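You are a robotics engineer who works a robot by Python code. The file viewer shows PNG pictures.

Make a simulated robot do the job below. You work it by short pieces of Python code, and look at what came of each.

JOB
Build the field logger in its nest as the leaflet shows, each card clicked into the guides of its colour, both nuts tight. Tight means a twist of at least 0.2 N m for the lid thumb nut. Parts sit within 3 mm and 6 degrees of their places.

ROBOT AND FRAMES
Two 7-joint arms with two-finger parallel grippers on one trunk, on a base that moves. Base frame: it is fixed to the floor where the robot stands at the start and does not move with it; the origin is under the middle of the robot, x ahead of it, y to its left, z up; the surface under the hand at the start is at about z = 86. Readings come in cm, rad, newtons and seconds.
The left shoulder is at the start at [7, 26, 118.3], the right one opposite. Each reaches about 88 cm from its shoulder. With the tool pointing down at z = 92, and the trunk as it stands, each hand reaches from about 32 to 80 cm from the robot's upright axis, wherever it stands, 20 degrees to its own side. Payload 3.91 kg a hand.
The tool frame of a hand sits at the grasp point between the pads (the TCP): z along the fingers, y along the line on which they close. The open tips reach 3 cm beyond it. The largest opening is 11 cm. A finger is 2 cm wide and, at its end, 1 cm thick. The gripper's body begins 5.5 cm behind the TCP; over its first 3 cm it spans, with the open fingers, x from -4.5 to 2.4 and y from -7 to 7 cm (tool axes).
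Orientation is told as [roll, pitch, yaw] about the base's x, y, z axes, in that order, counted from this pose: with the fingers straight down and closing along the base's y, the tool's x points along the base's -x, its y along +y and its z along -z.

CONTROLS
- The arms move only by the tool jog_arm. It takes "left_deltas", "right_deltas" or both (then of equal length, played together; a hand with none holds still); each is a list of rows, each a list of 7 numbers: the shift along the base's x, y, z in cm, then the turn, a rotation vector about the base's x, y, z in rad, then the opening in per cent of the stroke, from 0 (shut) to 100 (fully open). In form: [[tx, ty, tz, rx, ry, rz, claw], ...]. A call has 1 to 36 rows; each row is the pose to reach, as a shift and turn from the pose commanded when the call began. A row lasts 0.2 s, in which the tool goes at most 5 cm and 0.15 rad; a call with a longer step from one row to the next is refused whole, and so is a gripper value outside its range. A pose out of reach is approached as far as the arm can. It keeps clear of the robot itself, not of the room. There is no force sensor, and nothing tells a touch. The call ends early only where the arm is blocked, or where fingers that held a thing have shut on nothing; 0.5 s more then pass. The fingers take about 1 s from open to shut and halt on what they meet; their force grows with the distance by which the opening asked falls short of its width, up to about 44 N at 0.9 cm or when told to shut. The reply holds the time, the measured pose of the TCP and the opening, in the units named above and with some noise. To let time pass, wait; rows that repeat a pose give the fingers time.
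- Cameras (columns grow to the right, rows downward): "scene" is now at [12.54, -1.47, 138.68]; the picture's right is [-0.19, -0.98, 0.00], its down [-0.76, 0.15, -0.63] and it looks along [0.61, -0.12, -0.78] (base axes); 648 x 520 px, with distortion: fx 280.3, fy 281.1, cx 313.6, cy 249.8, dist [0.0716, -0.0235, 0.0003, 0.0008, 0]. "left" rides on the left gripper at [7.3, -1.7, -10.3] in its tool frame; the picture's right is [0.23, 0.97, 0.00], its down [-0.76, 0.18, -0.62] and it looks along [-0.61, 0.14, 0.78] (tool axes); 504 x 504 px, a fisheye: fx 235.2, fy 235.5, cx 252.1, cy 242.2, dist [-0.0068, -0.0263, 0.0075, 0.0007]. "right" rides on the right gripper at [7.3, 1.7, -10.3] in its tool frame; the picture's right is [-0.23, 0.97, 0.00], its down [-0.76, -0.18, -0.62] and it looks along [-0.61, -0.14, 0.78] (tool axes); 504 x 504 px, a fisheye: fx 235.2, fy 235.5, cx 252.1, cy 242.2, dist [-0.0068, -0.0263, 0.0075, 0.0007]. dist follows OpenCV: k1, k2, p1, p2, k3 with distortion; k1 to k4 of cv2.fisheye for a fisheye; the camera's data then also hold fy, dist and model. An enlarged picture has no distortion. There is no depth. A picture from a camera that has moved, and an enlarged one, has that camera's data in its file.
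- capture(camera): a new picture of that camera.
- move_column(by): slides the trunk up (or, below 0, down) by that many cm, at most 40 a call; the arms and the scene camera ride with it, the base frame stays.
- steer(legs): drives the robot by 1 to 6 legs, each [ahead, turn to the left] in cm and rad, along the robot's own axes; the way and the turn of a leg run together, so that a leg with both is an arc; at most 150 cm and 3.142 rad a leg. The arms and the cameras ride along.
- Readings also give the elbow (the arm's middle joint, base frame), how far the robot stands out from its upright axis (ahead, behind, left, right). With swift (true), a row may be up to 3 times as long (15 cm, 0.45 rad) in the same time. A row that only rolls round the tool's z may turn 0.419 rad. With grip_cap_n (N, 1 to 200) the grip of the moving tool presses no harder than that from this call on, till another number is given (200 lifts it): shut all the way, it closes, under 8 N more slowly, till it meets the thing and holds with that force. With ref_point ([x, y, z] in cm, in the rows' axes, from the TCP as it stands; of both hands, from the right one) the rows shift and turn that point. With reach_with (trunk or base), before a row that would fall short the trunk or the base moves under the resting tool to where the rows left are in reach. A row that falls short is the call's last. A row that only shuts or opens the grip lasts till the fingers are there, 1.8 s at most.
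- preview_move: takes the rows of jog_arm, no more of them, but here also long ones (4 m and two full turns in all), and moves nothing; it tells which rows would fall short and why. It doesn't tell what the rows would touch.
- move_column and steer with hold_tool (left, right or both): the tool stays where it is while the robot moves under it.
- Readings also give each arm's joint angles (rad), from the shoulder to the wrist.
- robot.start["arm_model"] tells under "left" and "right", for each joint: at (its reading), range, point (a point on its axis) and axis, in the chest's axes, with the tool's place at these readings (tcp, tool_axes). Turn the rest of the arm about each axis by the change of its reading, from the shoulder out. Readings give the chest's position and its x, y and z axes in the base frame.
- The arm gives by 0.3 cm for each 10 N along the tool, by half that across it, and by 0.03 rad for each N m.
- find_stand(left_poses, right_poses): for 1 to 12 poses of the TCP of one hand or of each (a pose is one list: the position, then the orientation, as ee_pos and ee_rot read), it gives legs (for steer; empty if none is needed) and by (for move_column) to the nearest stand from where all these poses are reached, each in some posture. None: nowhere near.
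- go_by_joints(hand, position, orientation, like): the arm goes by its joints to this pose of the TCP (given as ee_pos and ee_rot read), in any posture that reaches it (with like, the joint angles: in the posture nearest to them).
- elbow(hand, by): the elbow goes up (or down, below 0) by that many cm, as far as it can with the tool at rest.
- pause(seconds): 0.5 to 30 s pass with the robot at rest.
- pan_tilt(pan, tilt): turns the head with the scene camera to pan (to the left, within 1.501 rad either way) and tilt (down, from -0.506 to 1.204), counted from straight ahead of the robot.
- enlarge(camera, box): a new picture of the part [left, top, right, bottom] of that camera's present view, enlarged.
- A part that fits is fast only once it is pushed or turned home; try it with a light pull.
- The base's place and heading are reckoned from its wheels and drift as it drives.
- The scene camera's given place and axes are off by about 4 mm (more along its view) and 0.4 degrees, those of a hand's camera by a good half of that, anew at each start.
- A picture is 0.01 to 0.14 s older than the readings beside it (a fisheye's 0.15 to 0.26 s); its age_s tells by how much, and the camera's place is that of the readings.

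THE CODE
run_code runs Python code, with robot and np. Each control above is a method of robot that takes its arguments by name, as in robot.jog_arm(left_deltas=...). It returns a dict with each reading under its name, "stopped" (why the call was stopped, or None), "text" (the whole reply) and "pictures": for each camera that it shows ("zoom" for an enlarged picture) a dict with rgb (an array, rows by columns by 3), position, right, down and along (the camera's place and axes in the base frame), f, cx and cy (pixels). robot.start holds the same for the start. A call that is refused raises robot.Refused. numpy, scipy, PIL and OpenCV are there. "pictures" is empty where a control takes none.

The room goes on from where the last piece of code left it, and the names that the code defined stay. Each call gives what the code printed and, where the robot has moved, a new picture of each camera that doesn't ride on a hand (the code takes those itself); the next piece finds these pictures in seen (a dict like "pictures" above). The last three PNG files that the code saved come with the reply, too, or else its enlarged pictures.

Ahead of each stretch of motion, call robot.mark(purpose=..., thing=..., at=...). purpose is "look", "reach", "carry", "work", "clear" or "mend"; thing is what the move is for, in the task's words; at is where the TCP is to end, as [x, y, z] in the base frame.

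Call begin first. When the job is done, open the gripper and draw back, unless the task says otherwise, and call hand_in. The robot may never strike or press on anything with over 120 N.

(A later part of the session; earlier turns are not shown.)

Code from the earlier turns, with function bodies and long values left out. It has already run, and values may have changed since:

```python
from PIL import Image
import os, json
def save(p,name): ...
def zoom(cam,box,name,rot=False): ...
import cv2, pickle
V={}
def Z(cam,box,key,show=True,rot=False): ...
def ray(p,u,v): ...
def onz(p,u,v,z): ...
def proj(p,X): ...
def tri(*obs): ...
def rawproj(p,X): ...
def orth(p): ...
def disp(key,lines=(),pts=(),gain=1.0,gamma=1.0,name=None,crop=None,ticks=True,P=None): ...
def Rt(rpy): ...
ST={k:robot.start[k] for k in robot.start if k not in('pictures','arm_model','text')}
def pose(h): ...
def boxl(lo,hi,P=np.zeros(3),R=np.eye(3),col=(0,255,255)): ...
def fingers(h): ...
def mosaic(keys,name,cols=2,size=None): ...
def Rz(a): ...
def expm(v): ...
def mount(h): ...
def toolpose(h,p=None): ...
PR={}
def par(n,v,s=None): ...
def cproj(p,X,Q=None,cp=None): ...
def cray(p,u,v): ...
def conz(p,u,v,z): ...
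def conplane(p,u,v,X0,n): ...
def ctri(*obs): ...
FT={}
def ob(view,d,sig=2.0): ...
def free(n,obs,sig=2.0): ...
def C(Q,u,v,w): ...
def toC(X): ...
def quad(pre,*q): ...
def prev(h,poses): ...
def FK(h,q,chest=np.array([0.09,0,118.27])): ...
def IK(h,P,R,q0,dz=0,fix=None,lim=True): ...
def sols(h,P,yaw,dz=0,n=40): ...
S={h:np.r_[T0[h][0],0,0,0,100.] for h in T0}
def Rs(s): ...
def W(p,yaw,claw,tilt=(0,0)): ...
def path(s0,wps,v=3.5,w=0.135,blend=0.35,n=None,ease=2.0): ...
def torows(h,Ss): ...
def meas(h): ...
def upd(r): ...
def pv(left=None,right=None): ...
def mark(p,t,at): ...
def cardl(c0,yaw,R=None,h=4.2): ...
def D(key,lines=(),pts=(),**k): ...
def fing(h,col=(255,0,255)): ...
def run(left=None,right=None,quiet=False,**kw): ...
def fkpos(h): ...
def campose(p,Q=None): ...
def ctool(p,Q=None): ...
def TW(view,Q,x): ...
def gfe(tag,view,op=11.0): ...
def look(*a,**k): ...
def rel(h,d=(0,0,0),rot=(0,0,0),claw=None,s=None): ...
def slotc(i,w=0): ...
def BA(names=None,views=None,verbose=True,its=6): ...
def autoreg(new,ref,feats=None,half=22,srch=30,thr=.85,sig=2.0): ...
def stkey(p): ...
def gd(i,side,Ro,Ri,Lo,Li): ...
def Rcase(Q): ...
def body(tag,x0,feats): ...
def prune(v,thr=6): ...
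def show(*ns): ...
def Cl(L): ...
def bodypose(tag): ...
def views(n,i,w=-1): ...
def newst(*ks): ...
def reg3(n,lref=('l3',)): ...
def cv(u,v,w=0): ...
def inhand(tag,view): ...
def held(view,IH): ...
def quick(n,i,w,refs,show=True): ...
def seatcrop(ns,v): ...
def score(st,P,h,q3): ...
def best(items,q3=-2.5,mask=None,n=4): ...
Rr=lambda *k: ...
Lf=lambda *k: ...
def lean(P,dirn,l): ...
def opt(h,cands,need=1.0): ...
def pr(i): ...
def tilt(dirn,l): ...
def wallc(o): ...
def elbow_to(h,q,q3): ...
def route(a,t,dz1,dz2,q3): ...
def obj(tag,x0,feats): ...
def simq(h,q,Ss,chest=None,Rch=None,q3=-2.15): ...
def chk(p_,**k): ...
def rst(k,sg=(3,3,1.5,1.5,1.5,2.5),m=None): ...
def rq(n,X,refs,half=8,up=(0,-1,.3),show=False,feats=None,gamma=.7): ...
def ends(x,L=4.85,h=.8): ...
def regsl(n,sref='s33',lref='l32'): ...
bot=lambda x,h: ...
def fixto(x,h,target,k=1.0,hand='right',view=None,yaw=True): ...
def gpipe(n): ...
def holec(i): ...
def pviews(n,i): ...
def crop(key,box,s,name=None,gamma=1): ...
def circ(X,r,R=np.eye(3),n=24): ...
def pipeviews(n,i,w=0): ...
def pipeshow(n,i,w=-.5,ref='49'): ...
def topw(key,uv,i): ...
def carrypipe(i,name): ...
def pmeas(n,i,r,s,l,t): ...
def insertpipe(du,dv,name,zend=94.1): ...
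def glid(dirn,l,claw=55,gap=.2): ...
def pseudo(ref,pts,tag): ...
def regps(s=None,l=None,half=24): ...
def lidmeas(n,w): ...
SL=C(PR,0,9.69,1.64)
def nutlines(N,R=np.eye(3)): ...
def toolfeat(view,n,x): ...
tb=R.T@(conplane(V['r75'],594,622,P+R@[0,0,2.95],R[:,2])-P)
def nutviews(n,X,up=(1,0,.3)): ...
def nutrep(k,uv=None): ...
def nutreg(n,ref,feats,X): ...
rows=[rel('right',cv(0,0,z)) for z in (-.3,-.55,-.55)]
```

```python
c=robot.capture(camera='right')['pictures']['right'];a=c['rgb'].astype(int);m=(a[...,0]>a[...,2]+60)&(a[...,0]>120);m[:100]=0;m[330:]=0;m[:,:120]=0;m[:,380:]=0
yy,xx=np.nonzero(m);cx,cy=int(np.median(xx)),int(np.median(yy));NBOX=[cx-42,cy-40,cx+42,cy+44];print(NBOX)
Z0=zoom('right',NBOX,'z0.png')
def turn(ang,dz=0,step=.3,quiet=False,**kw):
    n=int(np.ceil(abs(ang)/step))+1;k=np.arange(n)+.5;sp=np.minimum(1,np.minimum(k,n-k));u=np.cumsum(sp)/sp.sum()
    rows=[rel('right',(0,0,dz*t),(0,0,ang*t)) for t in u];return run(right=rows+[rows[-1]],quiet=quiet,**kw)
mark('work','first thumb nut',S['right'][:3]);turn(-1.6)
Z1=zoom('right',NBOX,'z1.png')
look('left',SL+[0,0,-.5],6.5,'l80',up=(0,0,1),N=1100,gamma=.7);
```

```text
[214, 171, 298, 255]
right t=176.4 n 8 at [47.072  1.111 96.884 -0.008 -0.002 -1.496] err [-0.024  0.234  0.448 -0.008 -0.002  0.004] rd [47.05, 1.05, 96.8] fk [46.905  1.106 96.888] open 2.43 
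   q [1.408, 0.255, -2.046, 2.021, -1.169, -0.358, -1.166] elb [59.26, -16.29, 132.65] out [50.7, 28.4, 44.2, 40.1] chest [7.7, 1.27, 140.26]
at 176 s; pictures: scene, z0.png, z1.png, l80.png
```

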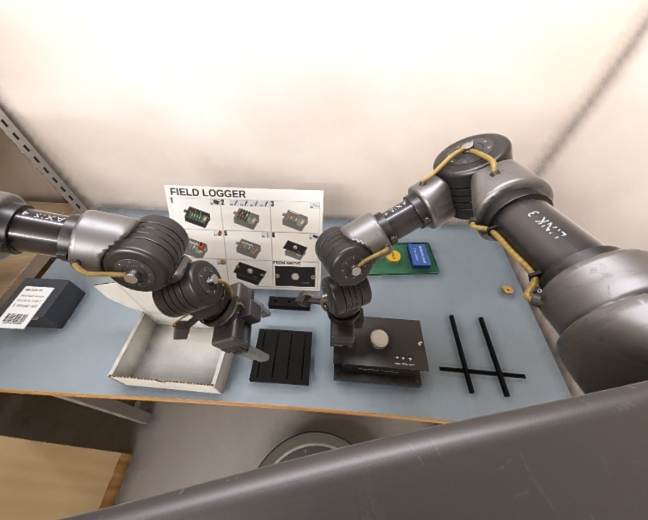

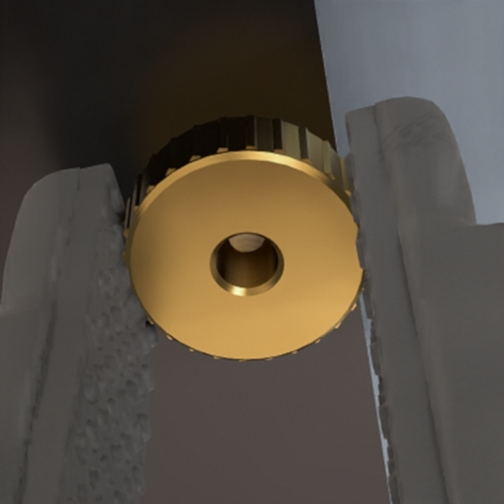

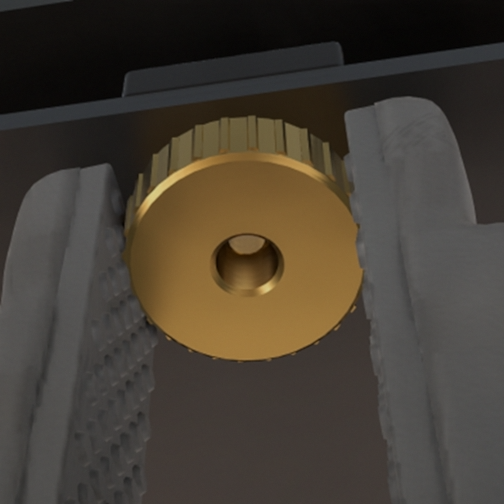

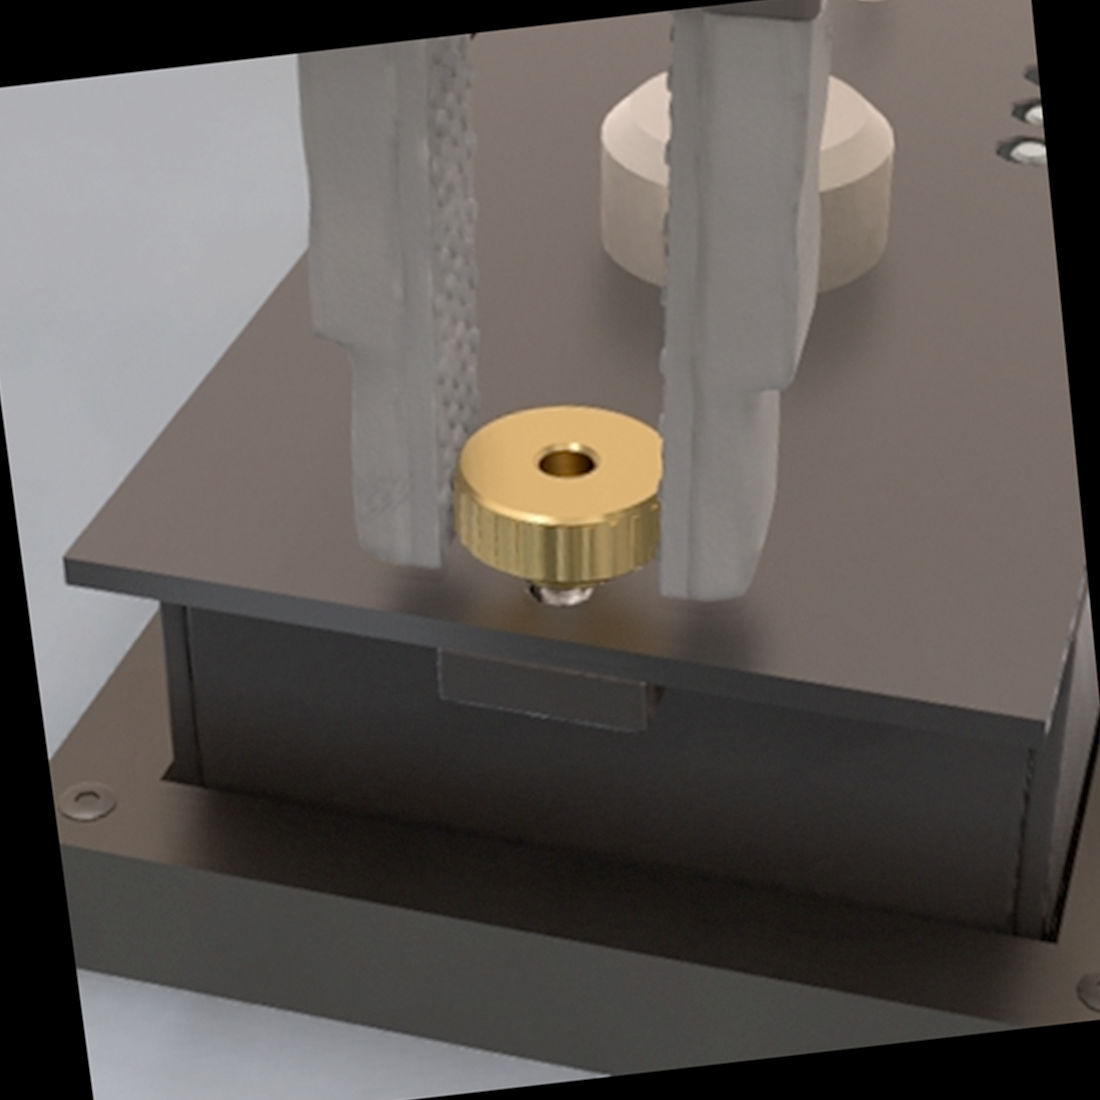

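```python
turn(-3.95,step=.36)
Z2=zoom('right',NBOX,'z2.png')
look('left',SL+[0,0,-.5],6.5,'l81',up=(0,0,1),N=1100,gamma=.7);
```

```text
right t=179.2 n 13 at [46.979  1.05  96.658 -0.001 -0.002 -5.442] err [-0.116  0.173  0.223 -0.001 -0.002  0.008] rd [47.07, 1.1, 96.87] fk [46.947  1.05  96.834] open 2.43 
   q [1.347, 0.286, -1.955, 2.016, -1.255, -0.386, 2.759] elb [59.13, -17.23, 131.1] out [50.0, 28.4, 44.2, 40.8] chest [7.66, 1.24, 140.25]
at 179 s; pictures: scene, z2.png, l81.png
```

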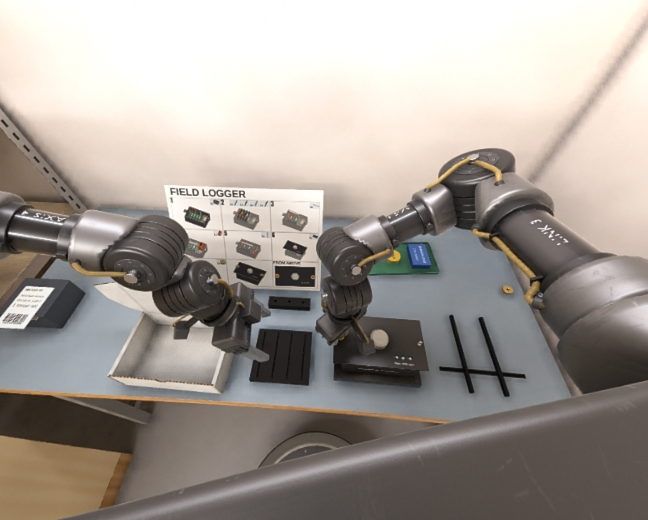

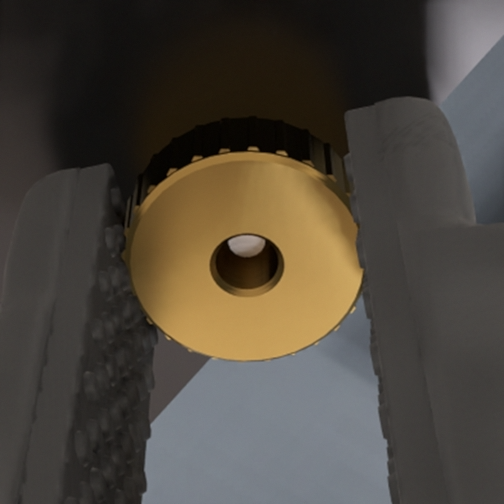

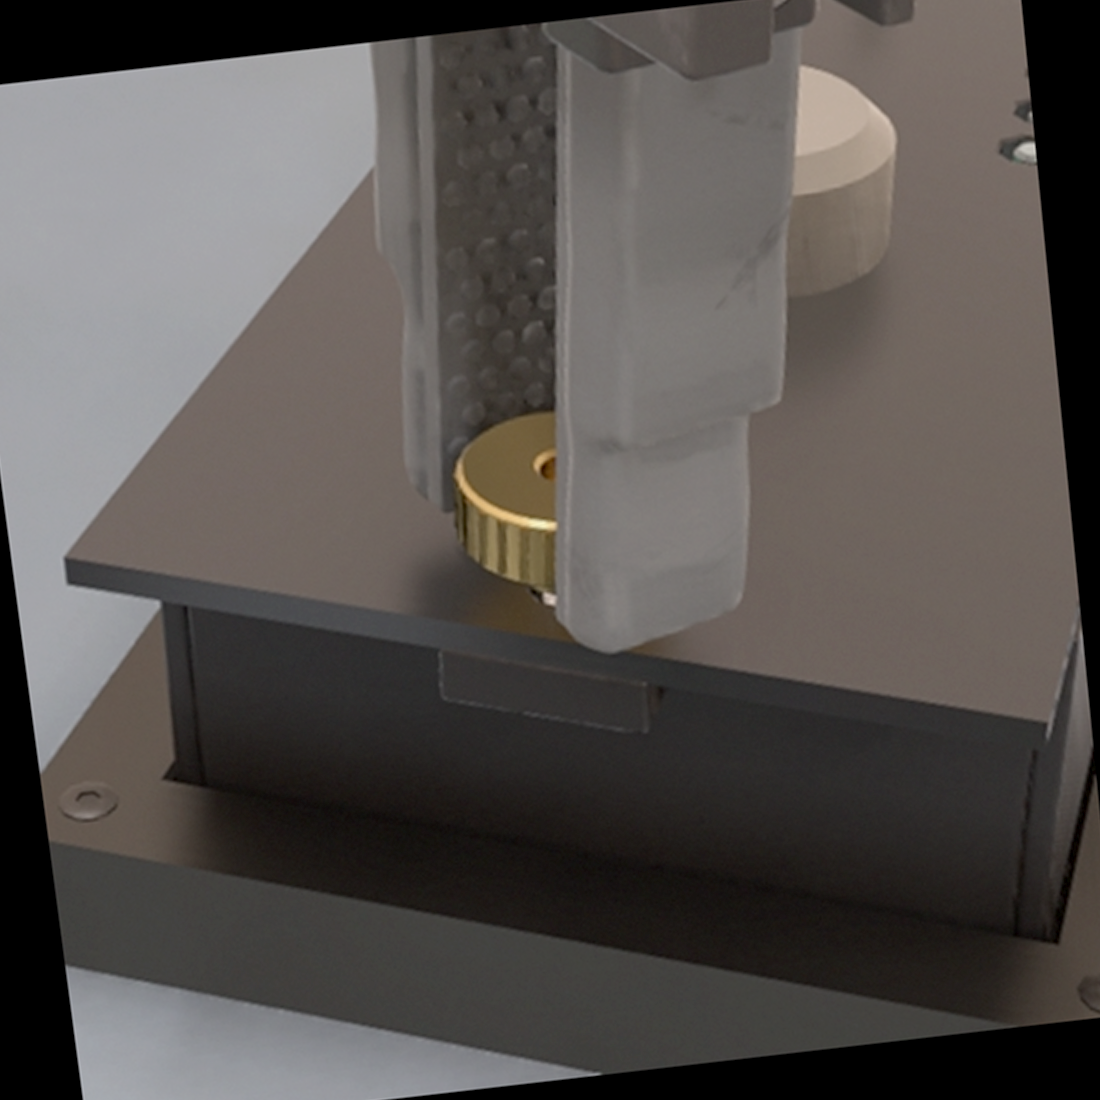

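```python
def rewind(dz,yaw,dxy=(0,0),claw=34):
    g=rel('right',(*dxy,dz));run(right=([g] if abs(dz)>.05 or np.any(dxy) else [])+[rel('right',claw=claw,s=g)],quiet=True)
    if ST['right_opening']<3.3:print('not open',ST['right_opening']);return False
    ang=yaw-S['right'][5];n=int(np.ceil(abs(ang)/.41))+1;k=np.arange(n)+.5;sp=np.minimum(1,np.minimum(k,n-k));u=np.cumsum(sp)/sp.sum()
    run(right=[rel('right',rot=(0,0,ang*t)) for t in u]);return True
rewind(.36,0.15)
Z3=zoom('right',NBOX,'z3.png')
look('left',SL+[0,0,-.5],6.5,'l82',up=(0,0,1),N=1100,gamma=.7);
```

```text
right t=183.6 n 15 at [47.028  0.976 96.838  0.006 -0.005  0.159] err [-0.067  0.099  0.043  0.006 -0.005  0.009] rd [47.05, 0.99, 96.83] fk [46.949  0.963 96.854] open 3.77 
   q [1.539, 0.176, -2.26, 2.046, -0.942, -0.333, -2.779] elb [59.5, -13.33, 137.1] out [51.6, 28.4, 44.2, 38.0] chest [7.84, 1.2, 140.23]
at 184 s; pictures: scene, z3.png, l82.png
```

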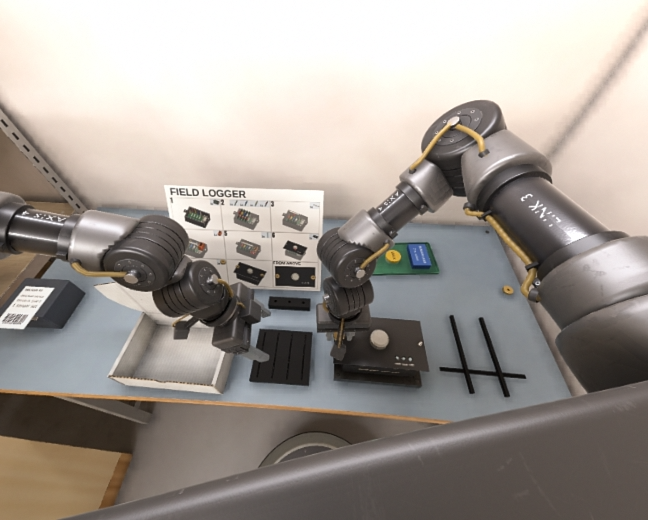

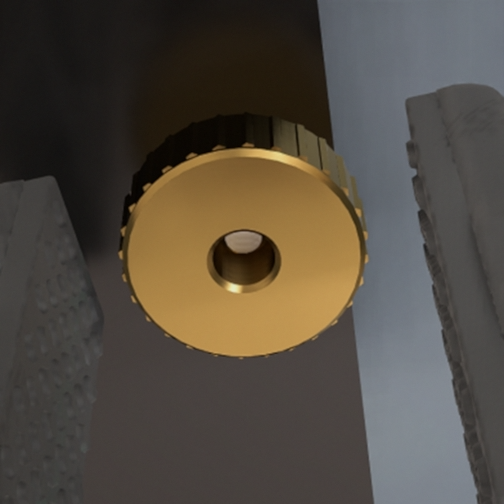

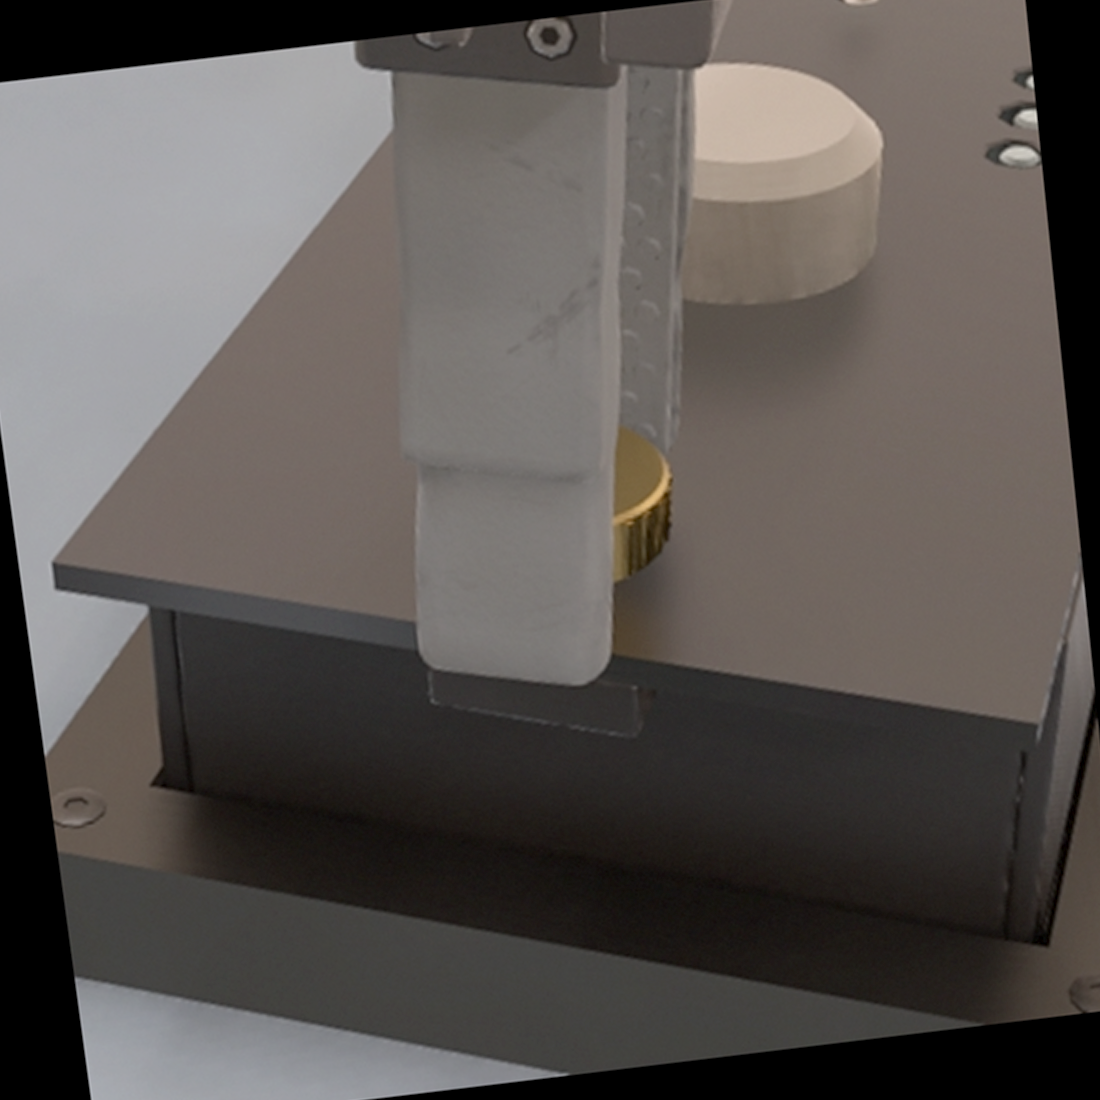

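```python
def turn(ang,dz=0,step=.38,quiet=False,**kw):
    n=int(np.ceil((abs(ang)-.28)/step));a=np.sign(ang)*np.r_[.14,.14+(abs(ang)-.28)*np.arange(1,n+1)/n,abs(ang),abs(ang)]
    return run(right=[rel('right',(0,0,dz),(0,0,t)) for t in a],quiet=quiet,**kw)
def stroke(ang=-5.6,dz=-.15,cap=30,step=.38):
    run(right=[rel('right',claw=0)],grip_cap_n=cap,quiet=True);print('grip',ST['right_opening'])
    za=zoom('right',NBOX,'za.png')
    if not 2.3<ST['right_opening']<2.7:return
    turn(ang,dz,step);zb=zoom('right',NBOX,'zb.png');return za,zb
Zs=[stroke()]
look('left',SL+[0,0,-.5],6.5,'l83',up=(0,0,1),N=1100,gamma=.7);
```

```text
grip 2.5
right t=188.4 n 17 at [47.086  1.063 96.637  0.003  0.001 -5.453] err [-0.01   0.186 -0.008  0.003  0.001 -0.003] rd [47.03, 1.11, 96.8] fk [46.841  1.01  96.846] open 2.5 
   q [1.358, 0.286, -1.967, 2.023, -1.239, -0.382, 2.773] elb [59.18, -17.47, 131.09] out [50.2, 28.4, 44.3, 40.9] chest [7.64, 1.22, 140.15]
at 188 s; pictures: scene, za.png, zb.png, l83.png
```

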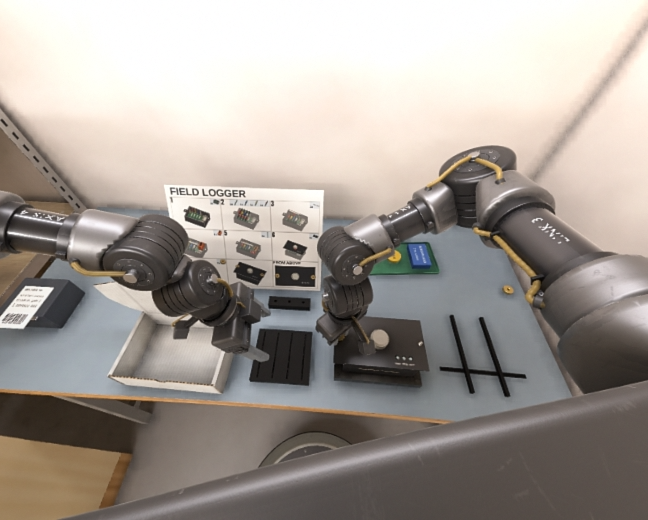

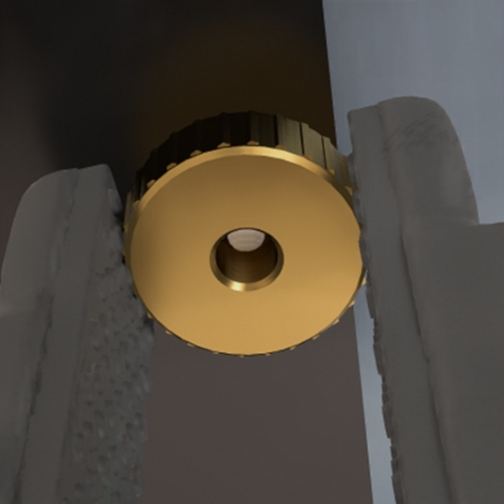

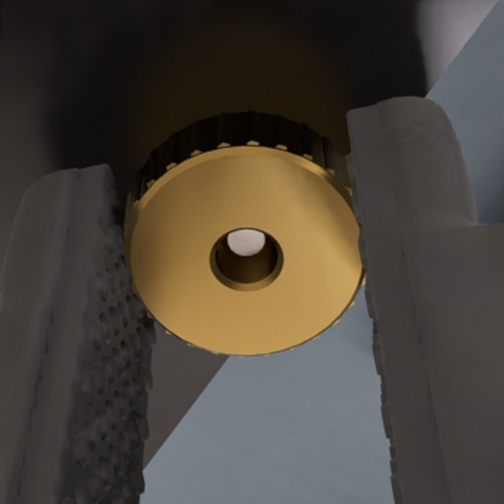

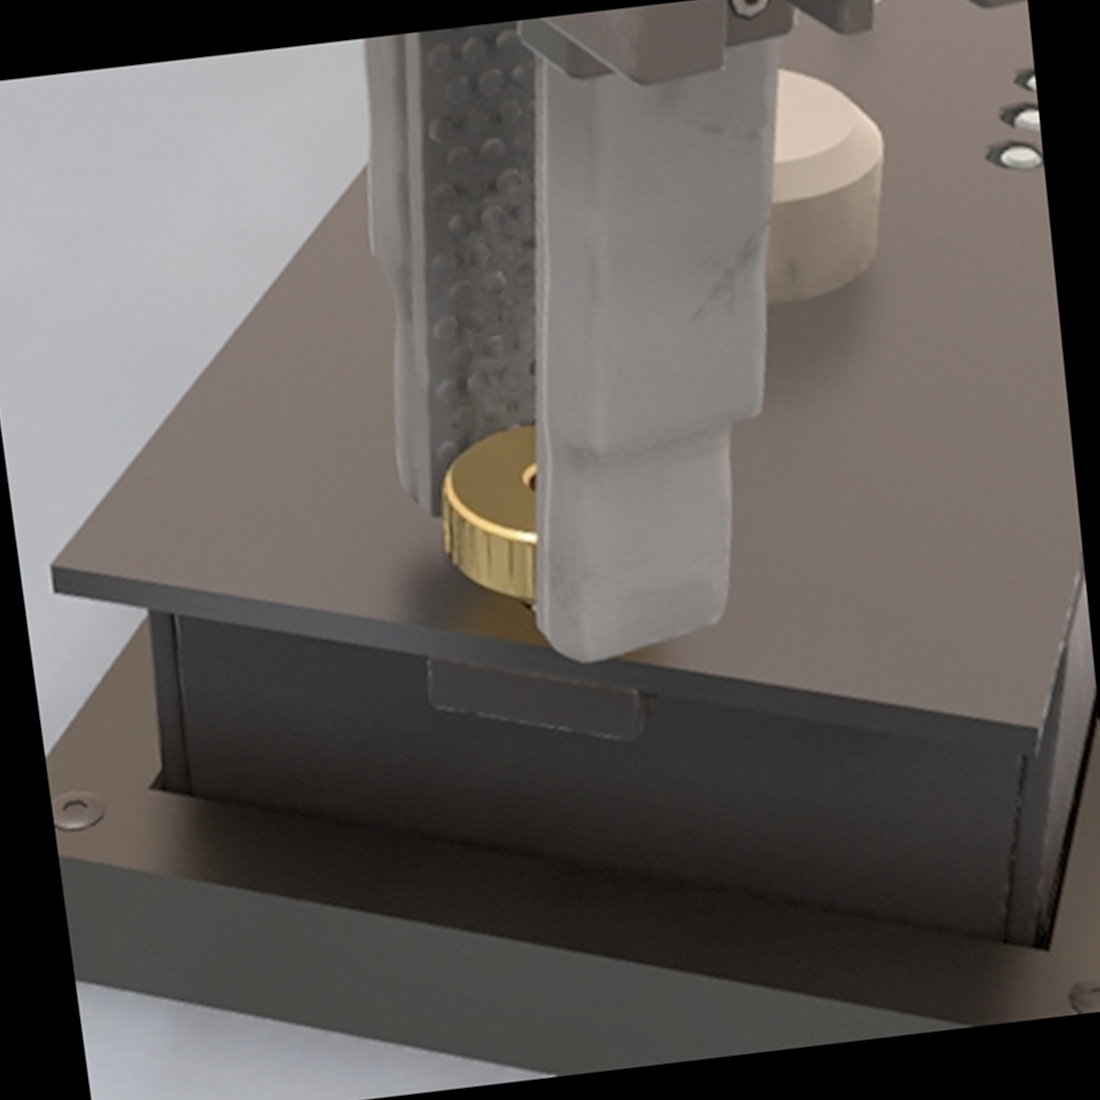

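```python
def nuth(n):
    l='l%d'%n;look('left',SL+[0,0,-.5],6.5,l,up=(0,0,1),N=1100,gamma=.7);rst(l,m=PR['st_l76']);autoreg(l,'l76',['t73BL','t73FL'],half=18,srch=25,thr=.8);BA(['st'],[l],its=15)
    D(l,nutlines(C(PR,0,9.69,.38+1.37)),crop=(380,350,760,730))
if rewind(.04,0.15):Zs.append(stroke(dz=-.13));nuth(84)
```

```text
right t=192.6 n 15 at [47.189  1.04  96.635  0.    -0.005  0.157] err [ 0.094  0.163 -0.051  0.    -0.005  0.007] rd [46.99, 1.2, 96.57] fk [47.076  1.119 96.562] open 3.79 
   q [1.517, 0.187, -2.229, 2.035, -0.979, -0.335, -2.787] elb [59.51, -13.81, 136.56] out [51.5, 28.4, 44.3, 38.2] chest [7.87, 1.33, 140.1]
grip 2.48
right t=197.1 n 17 at [47.074  1.017 96.58   0.003 -0.004 -5.45 ] err [-0.021  0.14   0.024  0.003 -0.004 -0.   ] rd [46.93, 1.06, 96.59] fk [47.049  1.101 96.444] open 2.48 
   q [1.328, 0.295, -1.934, 2.016, -1.271, -0.4, 2.759] elb [59.26, -17.55, 130.25] out [50.0, 28.4, 44.3, 41.0] chest [7.86, 1.35, 140.05]
auto l84 2 / 2
l84 2 rms 0.8 [];
at 197 s; pictures: scene, za.png, zb.png, l84.png
```

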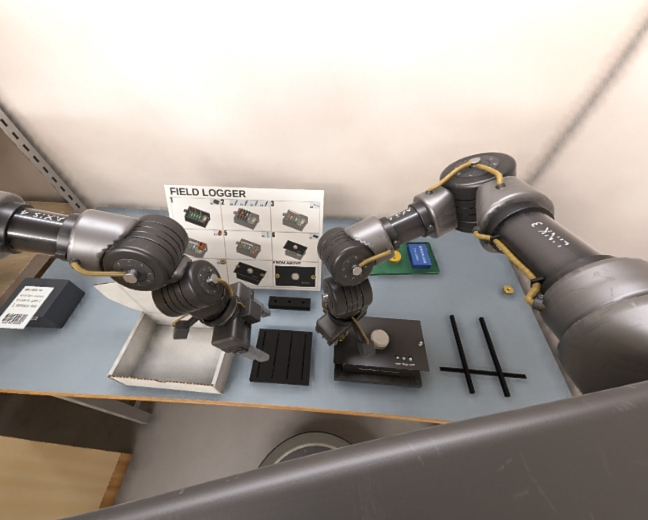

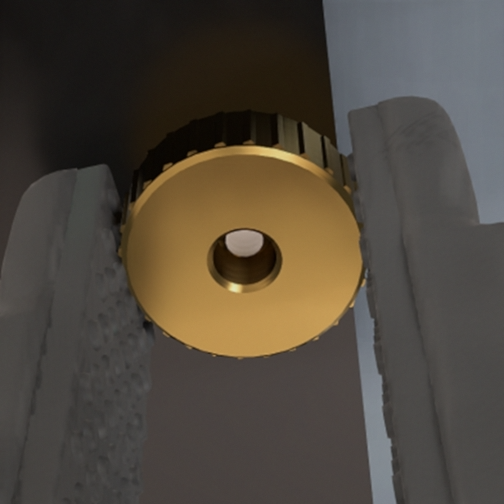

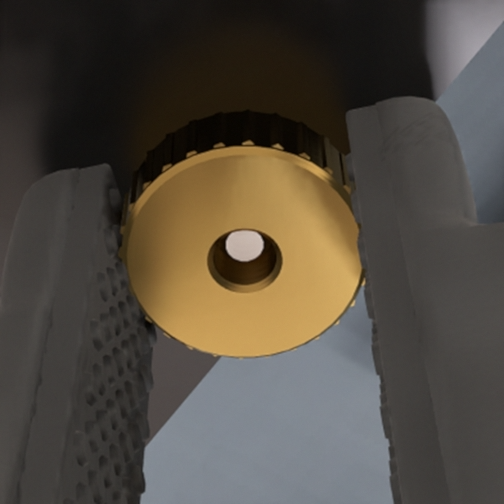

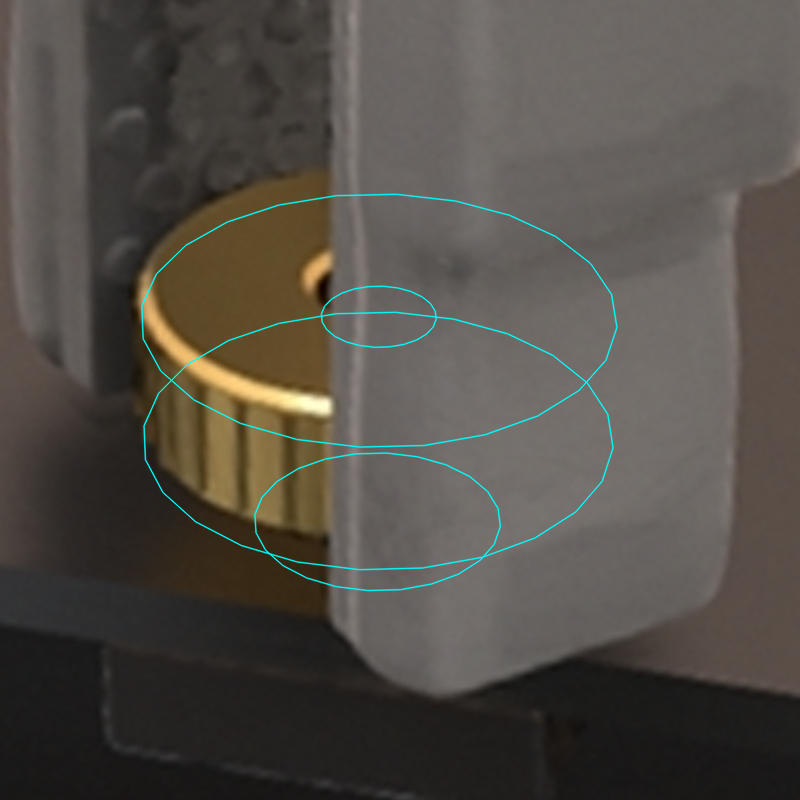

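```python
if rewind(.04,0.15):Zs.append(stroke(dz=-.13));nuth(85)
```

```text
right t=201.2 n 15 at [47.227  1.032 96.564  0.003 -0.005  0.151] err [ 0.131  0.155 -0.032  0.003 -0.005  0.001] rd [47.08, 1.06, 96.64] fk [46.998  1.026 96.604] open 3.79 
   q [1.51, 0.194, -2.222, 2.033, -0.984, -0.339, -2.787] elb [59.67, -14.14, 136.05] out [51.5, 28.4, 44.3, 38.4] chest [7.75, 1.28, 140.24]
grip 2.42
right t=206.1 n 17 at [47.122  1.105 96.49   0.003  0.001 -5.447] err [0.027 0.228 0.025 0.003 0.001 0.003] rd [47.03, 1.1, 96.43] fk [47.117  0.938 96.53 ] open 2.42 
   q [1.361, 0.283, -1.99, 2.012, -1.211, -0.386, 2.758] elb [59.29, -17.22, 131.44] out [50.3, 28.4, 44.3, 40.7] chest [7.83, 1.16, 140.31]
auto l85 2 / 2
l85 2 rms 0.8 [];
at 206 s; pictures: scene, za.png, zb.png, l85.png
```

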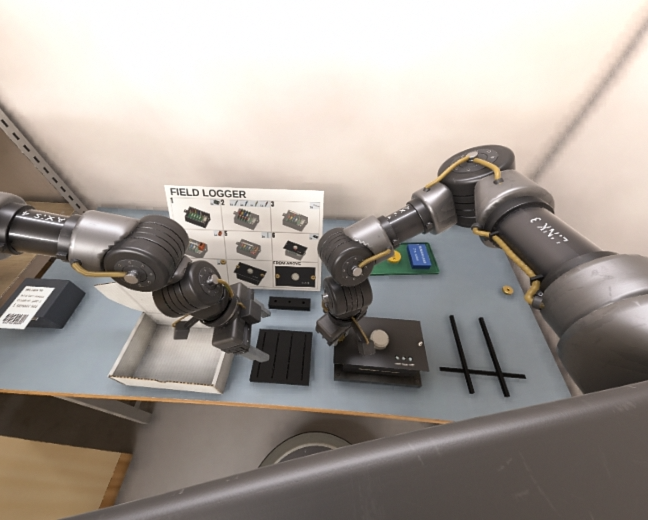

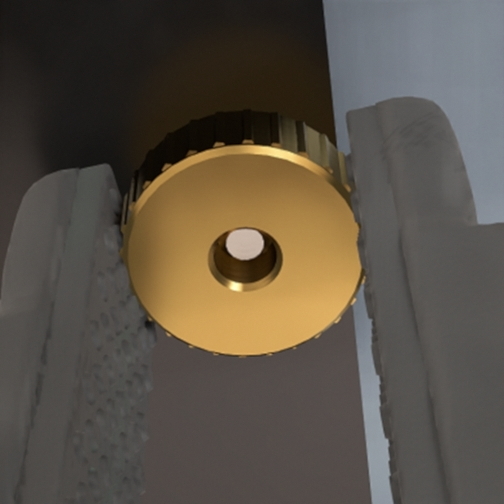

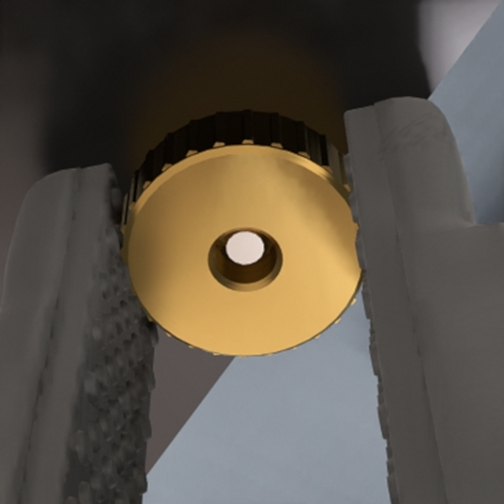

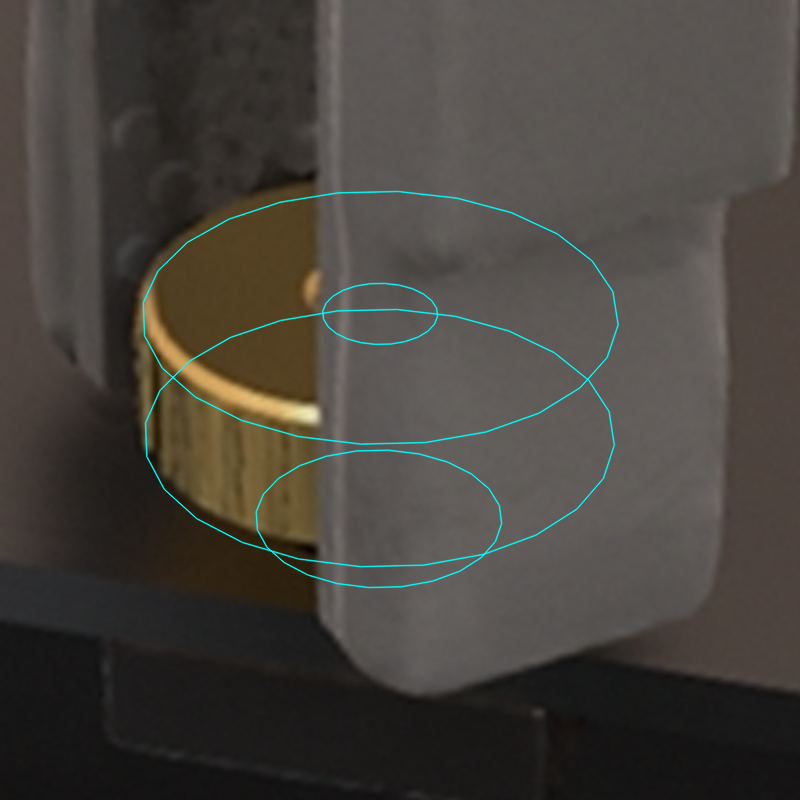

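```python
from scipy import ndimage as ndi
Zr=dict(Zs[-1][0]);Pz,Rz_=toolpose('right',Zr)
def tproj(x):return proj(Zr,Pz+np.asarray(x)@Rz_.T)
g_=np.linspace(-1.8,1.8,361);GX,GY=np.meshgrid(g_,g_);MAP=tproj(np.stack([GX.ravel(),GY.ravel(),np.full(GX.size,2.0)],1)).astype(np.float32).reshape(361,361,2)
def knurl(z,N=None):
    a=cv2.remap(np.asarray(z['rgb']).astype(np.float32),MAP[...,0],MAP[...,1],cv2.INTER_LINEAR);gld=np.clip(a[...,0]-a[...,2],0,70)
    m=ndi.binary_fill_holes(gld>55);lab,n=ndi.label(ndi.binary_opening(m,iterations=3));m=lab==lab[180,180]
    th=np.linspace(0,2*np.pi,720,endpoint=False)
    # far-side silhouette fixes the centre
    ed=m&~ndi.binary_erosion(m);yy,xx=np.nonzero(ed);k=xx<150;from scipy.optimize import least_squares
    c=least_squares(lambda c:np.hypot(xx[k]-c[0],yy[k]-c[1])-c[2],[180,180,125],loss='soft_l1').x
    prof=np.mean([ndi.map_coordinates(gld,[c[1]+r*np.sin(th),c[0]+r*np.cos(th)],order=1) for r in c[2]+np.arange(0,6)],0)
    prof-=ndi.gaussian_filter1d(prof,14,mode='wrap');w=(abs(np.sin(th))<.85)
    if N is None:return {n:round(abs((prof*w*np.exp(-1j*n*th)).sum())) for n in range(24,33)},c
    F=(prof*w*np.exp(-1j*N*th)).sum();return np.angle(F),abs(F),c
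print(knurl(Zs[-1][0]),knurl(Zs[-1][1]))
for zz in [(Z0,Z1,Z2)]+Zs:print([np.round(knurl(z,28)[:2],2).tolist() for z in zz])
```

```text
Traceback (most recent call last):
  File "code146", line 2, in <module>
    Zr=dict(Zs[-1][0]);Pz,Rz_=toolpose('right',Zr)
                              ~~~~~~~~^^^^^^^^^^^^
  File "code19", line 10, in toolpose
    else: Rc=p['Rc']
             ~^^^^^^
KeyError: 'Rc'
at 206 s; pictures: none, as the robot has not moved
```

```python
Zr=dict(zoom('right',NBOX,'za.png'));Pz,Rz_=toolpose('right');os.remove('za.png')
Pz=np.array(Zr['position'])-Rz_@[7.3,1.7,-10.3]
def tproj(x):
    d=Pz+np.asarray(x)@Rz_.T-np.array(Zr['position']);z=d@np.array(Zr['along'])
    return np.stack([Zr['cx']+Zr['f']*(d@np.array(Zr['right']))/z,Zr['cy']+Zr['f']*(d@np.array(Zr['down']))/z],-1)
print(tproj([0,0,1.93]))
g_=np.linspace(-1.8,1.8,361);GX,GY=np.meshgrid(g_,g_);MAP=tproj(np.stack([GX.ravel(),GY.ravel(),np.full(GX.size,2.0)],1)).astype(np.float32).reshape(361,361,2)
from scipy.optimize import least_squares
def knurl(z,N=None):
    a=cv2.remap(np.asarray(z['rgb']).astype(np.float32),MAP[...,0],MAP[...,1],cv2.INTER_LINEAR);gld=np.clip(a[...,0]-a[...,2],0,70)
    m=ndi.binary_fill_holes(gld>50);lab,n=ndi.label(ndi.binary_opening(m,iterations=3));m=lab==lab[180,180]
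    th=np.linspace(0,2*np.pi,720,endpoint=False)
    ed=m&~ndi.binary_erosion(m);yy,xx=np.nonzero(ed);k=xx<150
    c=least_squares(lambda c:np.hypot(xx[k]-c[0],yy[k]-c[1])-c[2],[180,180,125],loss='soft_l1').x
    prof=np.mean([ndi.map_coordinates(gld,[c[1]+r*np.sin(th),c[0]+r*np.cos(th)],order=1) for r in c[2]+np.arange(0,6)],0)
    prof-=ndi.gaussian_filter1d(prof,14,mode='wrap');w=(abs(np.sin(th))<.85)&(np.cos(th)<0)
    if N is None:return {n:round(abs((prof*w*np.exp(-1j*n*th)).sum())) for n in range(24,33)},c
    F=(prof*w*np.exp(-1j*N*(th-np.pi))).sum();return np.angle(F),abs(F),c
print(knurl(Zs[-1][0]),knurl(Zs[-1][1]))
for zz in [(Z0,Z1,Z2)]+Zs:print([np.round(knurl(z,28)[:2],2).tolist() for z in zz])
```

```text
[227.735 260.447]
({24: 119, 25: 464, 26: 1006, 27: 1199, 28: 903, 29: 307, 30: 348, 31: 545, 32: 344}, array([172.86 , 197.431, 124.954])) ({24: 256, 25: 505, 26: 1028, 27: 1183, 28: 860, 29: 331, 30: 425, 31: 543, 32: 309}, array([172.412, 197.076, 124.511]))
[[-0.64, 783.35], [-0.87, 575.46], [-0.85, 646.99]]
[[-0.99, 943.59], [-0.88, 847.02]]
[[-0.74, 770.08], [-0.35, 796.01]]
[[-0.29, 902.7], [-0.05, 859.96]]
at 206 s; pictures: 872_zoom.png
```

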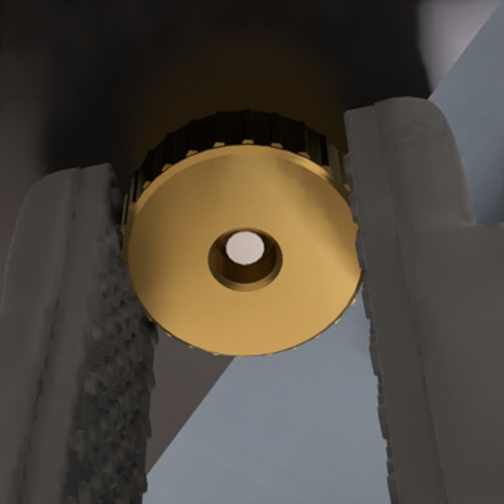

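```python
def yawerr(n=6):
    return np.mean([meas('right')[5] for _ in range(n)])-S['right'][5]
def stroke2(segs=(-1.51,-1.28,-1.51,-1.28),dz=-.12,cap=30,close=True,step=.32):
    if close:run(right=[rel('right',claw=0)],grip_cap_n=cap,quiet=True)
    print('grip',ST['right_opening'])
    if not 2.3<ST['right_opening']<2.7:return
    zs=[zoom('right',NBOX,'za.png')];ph=knurl(zs[0],27)[0]
    for i,a in enumerate(segs):
        r=turn(a,dz if i==0 else 0,step,quiet=True);zs.append(zoom('right',NBOX,'zb.png'));k=knurl(zs[-1],27)
        d=(k[0]-ph+np.pi)%(2*np.pi)-np.pi;ph=k[0]
        print('yaw %.2f dphase %.2f amp %.0f'%(S['right'][5],d,k[1]),np.round(k[2],1),'yawerr %.4f'%yawerr(),'open',ST['right_opening'],'q7',ST['right_joint angles'][6])
        if abs(d)>.75 or r['stopped']:print('SLIP');break
    return zs
if rewind(.04,0.15):Zs.append(stroke2());nuth(86)
```

```text
right t=210.0 n 15 at [47.086  1.075 96.361  0.002 -0.004  0.157] err [-0.01   0.198 -0.144  0.002 -0.004  0.007] rd [46.99, 1.1, 96.55] fk [47.126  1.142 96.475] open 3.74 
   q [1.532, 0.173, -2.262, 2.037, -0.942, -0.335, -2.779] elb [59.85, -13.22, 136.86] out [51.6, 28.4, 44.3, 37.8] chest [8.0, 1.36, 140.16]
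grip 2.51
yaw -1.36 dphase -0.02 amp 1110 [164.8 196.6 124.7] yawerr -0.0034 open 2.51 q7 -1.292
yaw -2.64 dphase 0.04 amp 675 [164.9 197.2 123.7] yawerr 0.0047 open 2.51 q7 -0.045
yaw -4.15 dphase 1.37 amp 1042 [159.7 198.  125.7] yawerr 0.0070 open 2.51 q7 1.449
SLIP
auto l86 2 / 2
l86 2 rms 0.7 [];
at 216 s; pictures: scene, za.png, zb.png, l86.png
```

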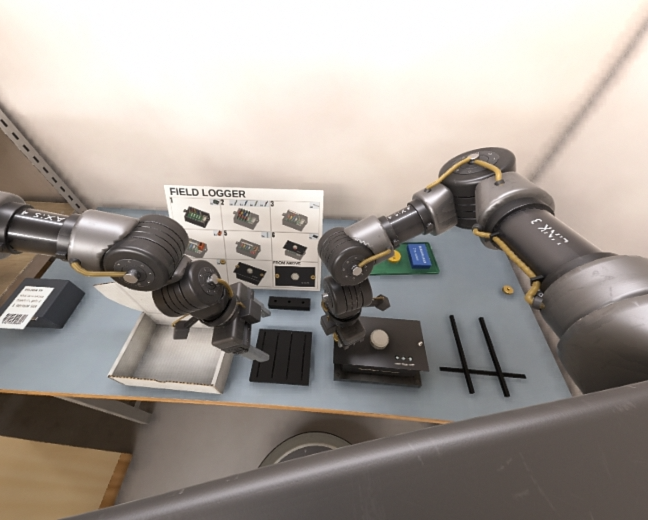

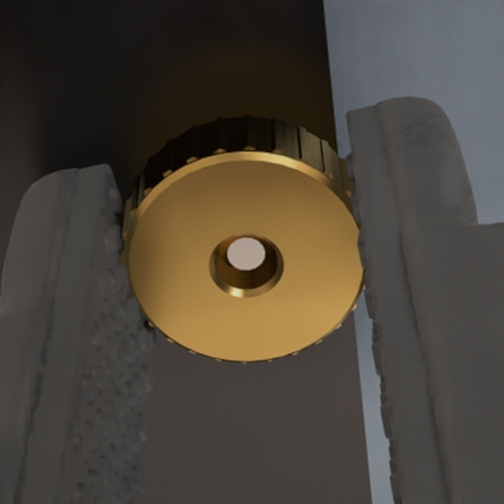

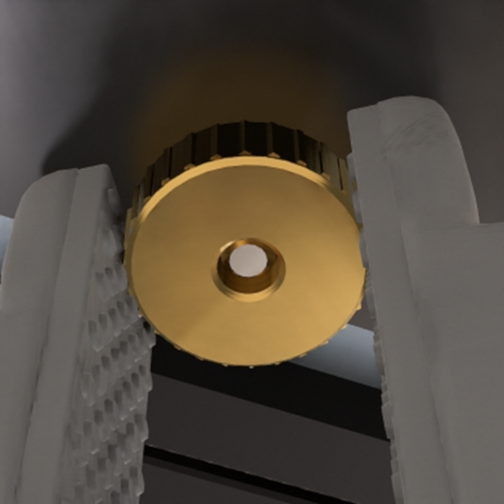

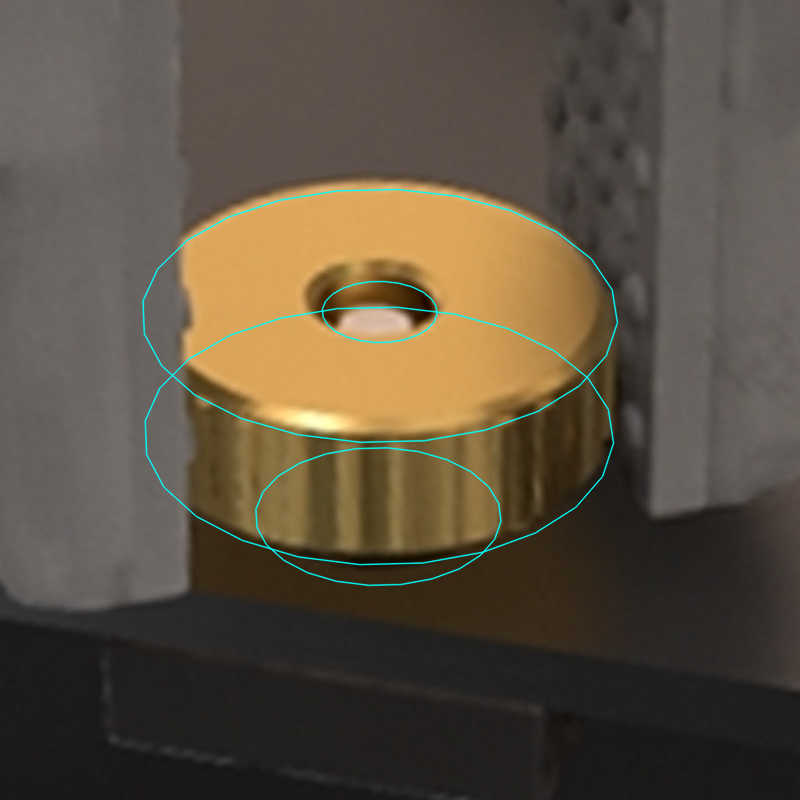

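```python
def nudge(a,cap=None):
    z0=zoom('right',NBOX,'za.png');k0=knurl(z0,27);y0=yawerr(10);g=rel('right',rot=(0,0,a))
    run(right=[g,g],quiet=True,**({} if cap is None else dict(grip_cap_n=cap)))
    z1=zoom('right',NBOX,'zb.png');k=knurl(z1,27);d=(k[0]-k0[0]+np.pi)%(2*np.pi)-np.pi
    print('hand %.3f slip %.3f (mod .233)'%(a,d/27),np.round(k[2],1),'yawerr %.4f -> %.4f'%(y0,yawerr(10)),'open',ST['right_opening'],ST['right_ee_rot'],ST['right_joint angles'])
nudge(-.08);nuth(87)
```

```text
hand -0.080 slip 0.099 (mod .233) [158.4 197.1 125.4] yawerr 0.0070 -> 0.0140 open 2.48 [0.004, -0.004, 2.066] [1.36, 0.281, -1.984, 2.012, -1.218, -0.379, 1.527]
auto l87 2 / 2
l87 2 rms 0.8 [];
at 217 s; pictures: scene, za.png, zb.png, l87.png
```

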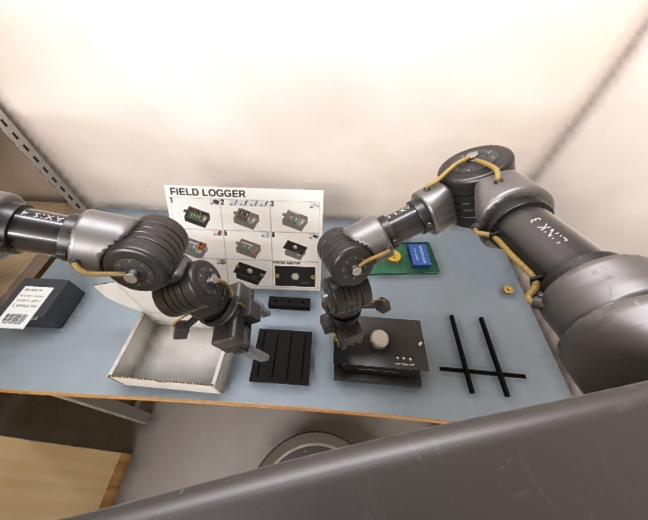

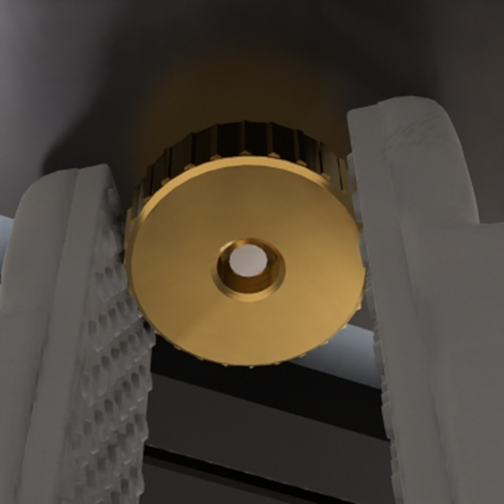

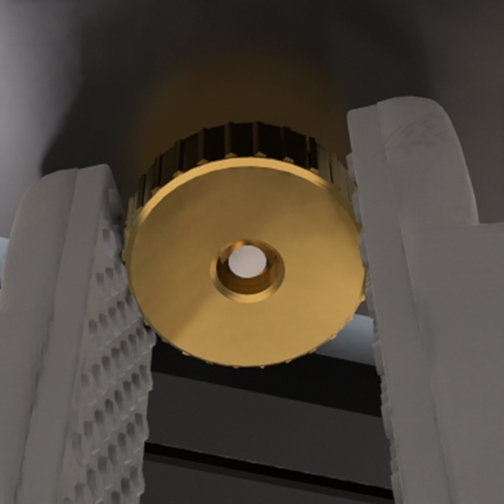

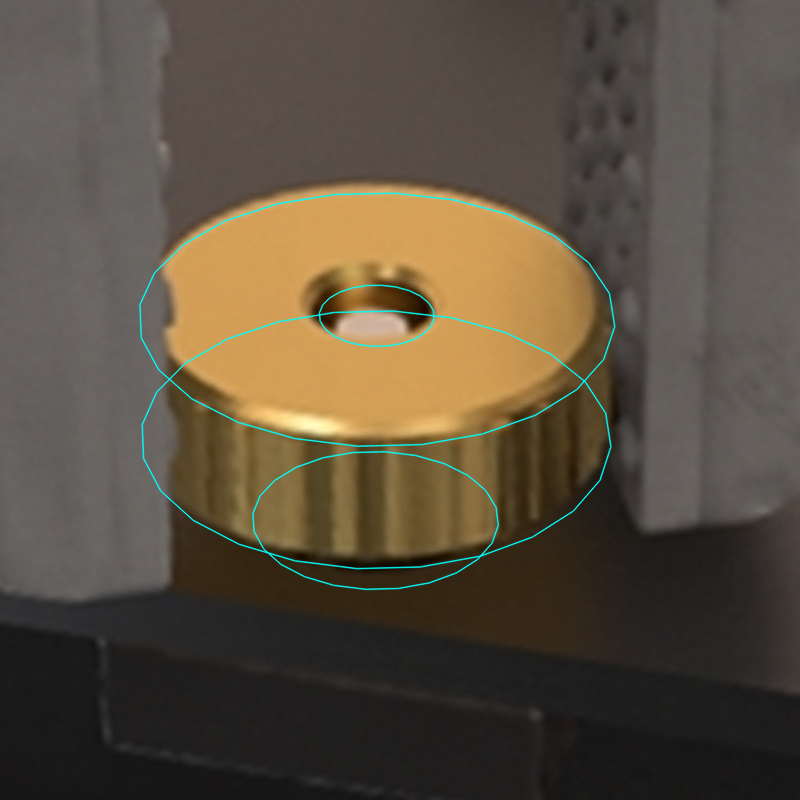

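```python
def wide():return zoom('right',[60,10,450,330],'za.png')
def springback(A_,B_):
    ga,gb=[cv2.createCLAHE(3,(4,4)).apply(cv2.cvtColor(np.asarray(z['rgb']).astype(np.uint8),cv2.COLOR_RGB2GRAY)) for z in (A_,B_)]
    p0=cv2.goodFeaturesToTrack(ga,80,.03,10);p1,st,er=cv2.calcOpticalFlowPyrLK(ga,gb,p0,None,winSize=(15,15),maxLevel=2)
    im=np.ascontiguousarray(np.asarray(A_['rgb']).astype(np.uint8));im=cv2.resize(im,None,fx=2,fy=2)
    for i,(a,b,s) in enumerate(zip(p0[:,0],p1[:,0],st[:,0])):
        if s and np.linalg.norm(b-a)<8:cv2.arrowedLine(im,tuple(int(t) for t in 2*a),tuple(int(t) for t in 2*a+16*(b-a)),(255,0,255),1)
    Image.fromarray(im).save('sb.png');return p0[:,0],p1[:,0],st[:,0]
WA=wide();qa=list(ST['right_joint angles']);ya=yawerr(10)
look('scene',S['right'][:3]+[0,0,8],12,'s88',up=(1,0,0),N=1000,gamma=.7,show=False)
mark('clear','first thumb nut',S['right'][:3]+[0,0,4]);run(right=[rel('right',claw=38)]*2)
WB=wide();print(ya,yawerr(10),np.array(ST['right_joint angles'])-qa)
look('scene',S['right'][:3]+[0,0,8],12,'s89',up=(1,0,0),N=1000,gamma=.7,show=False)
p0,p1,st=springback(WA,WB)
```

```text
right t=218.0 n 2 at [47.111  1.168 96.378  0.001  0.005 -4.227] err [ 0.015  0.291 -0.008  0.001  0.005  0.003] rd [47.06, 1.01, 96.4] fk [47.16   0.96  96.313] open 4.2 
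   q [1.36, 0.283, -1.984, 2.012, -1.218, -0.379, 1.536] elb [59.38, -17.27, 131.22] out [50.3, 28.4, 44.3, 40.8] chest [7.96, 1.18, 140.02]
0.014045158526978518 0.002595370911348205 [0.    0.002 0.    0.    0.    0.    0.009]
at 218 s; pictures: scene, za.png, sb.png
```

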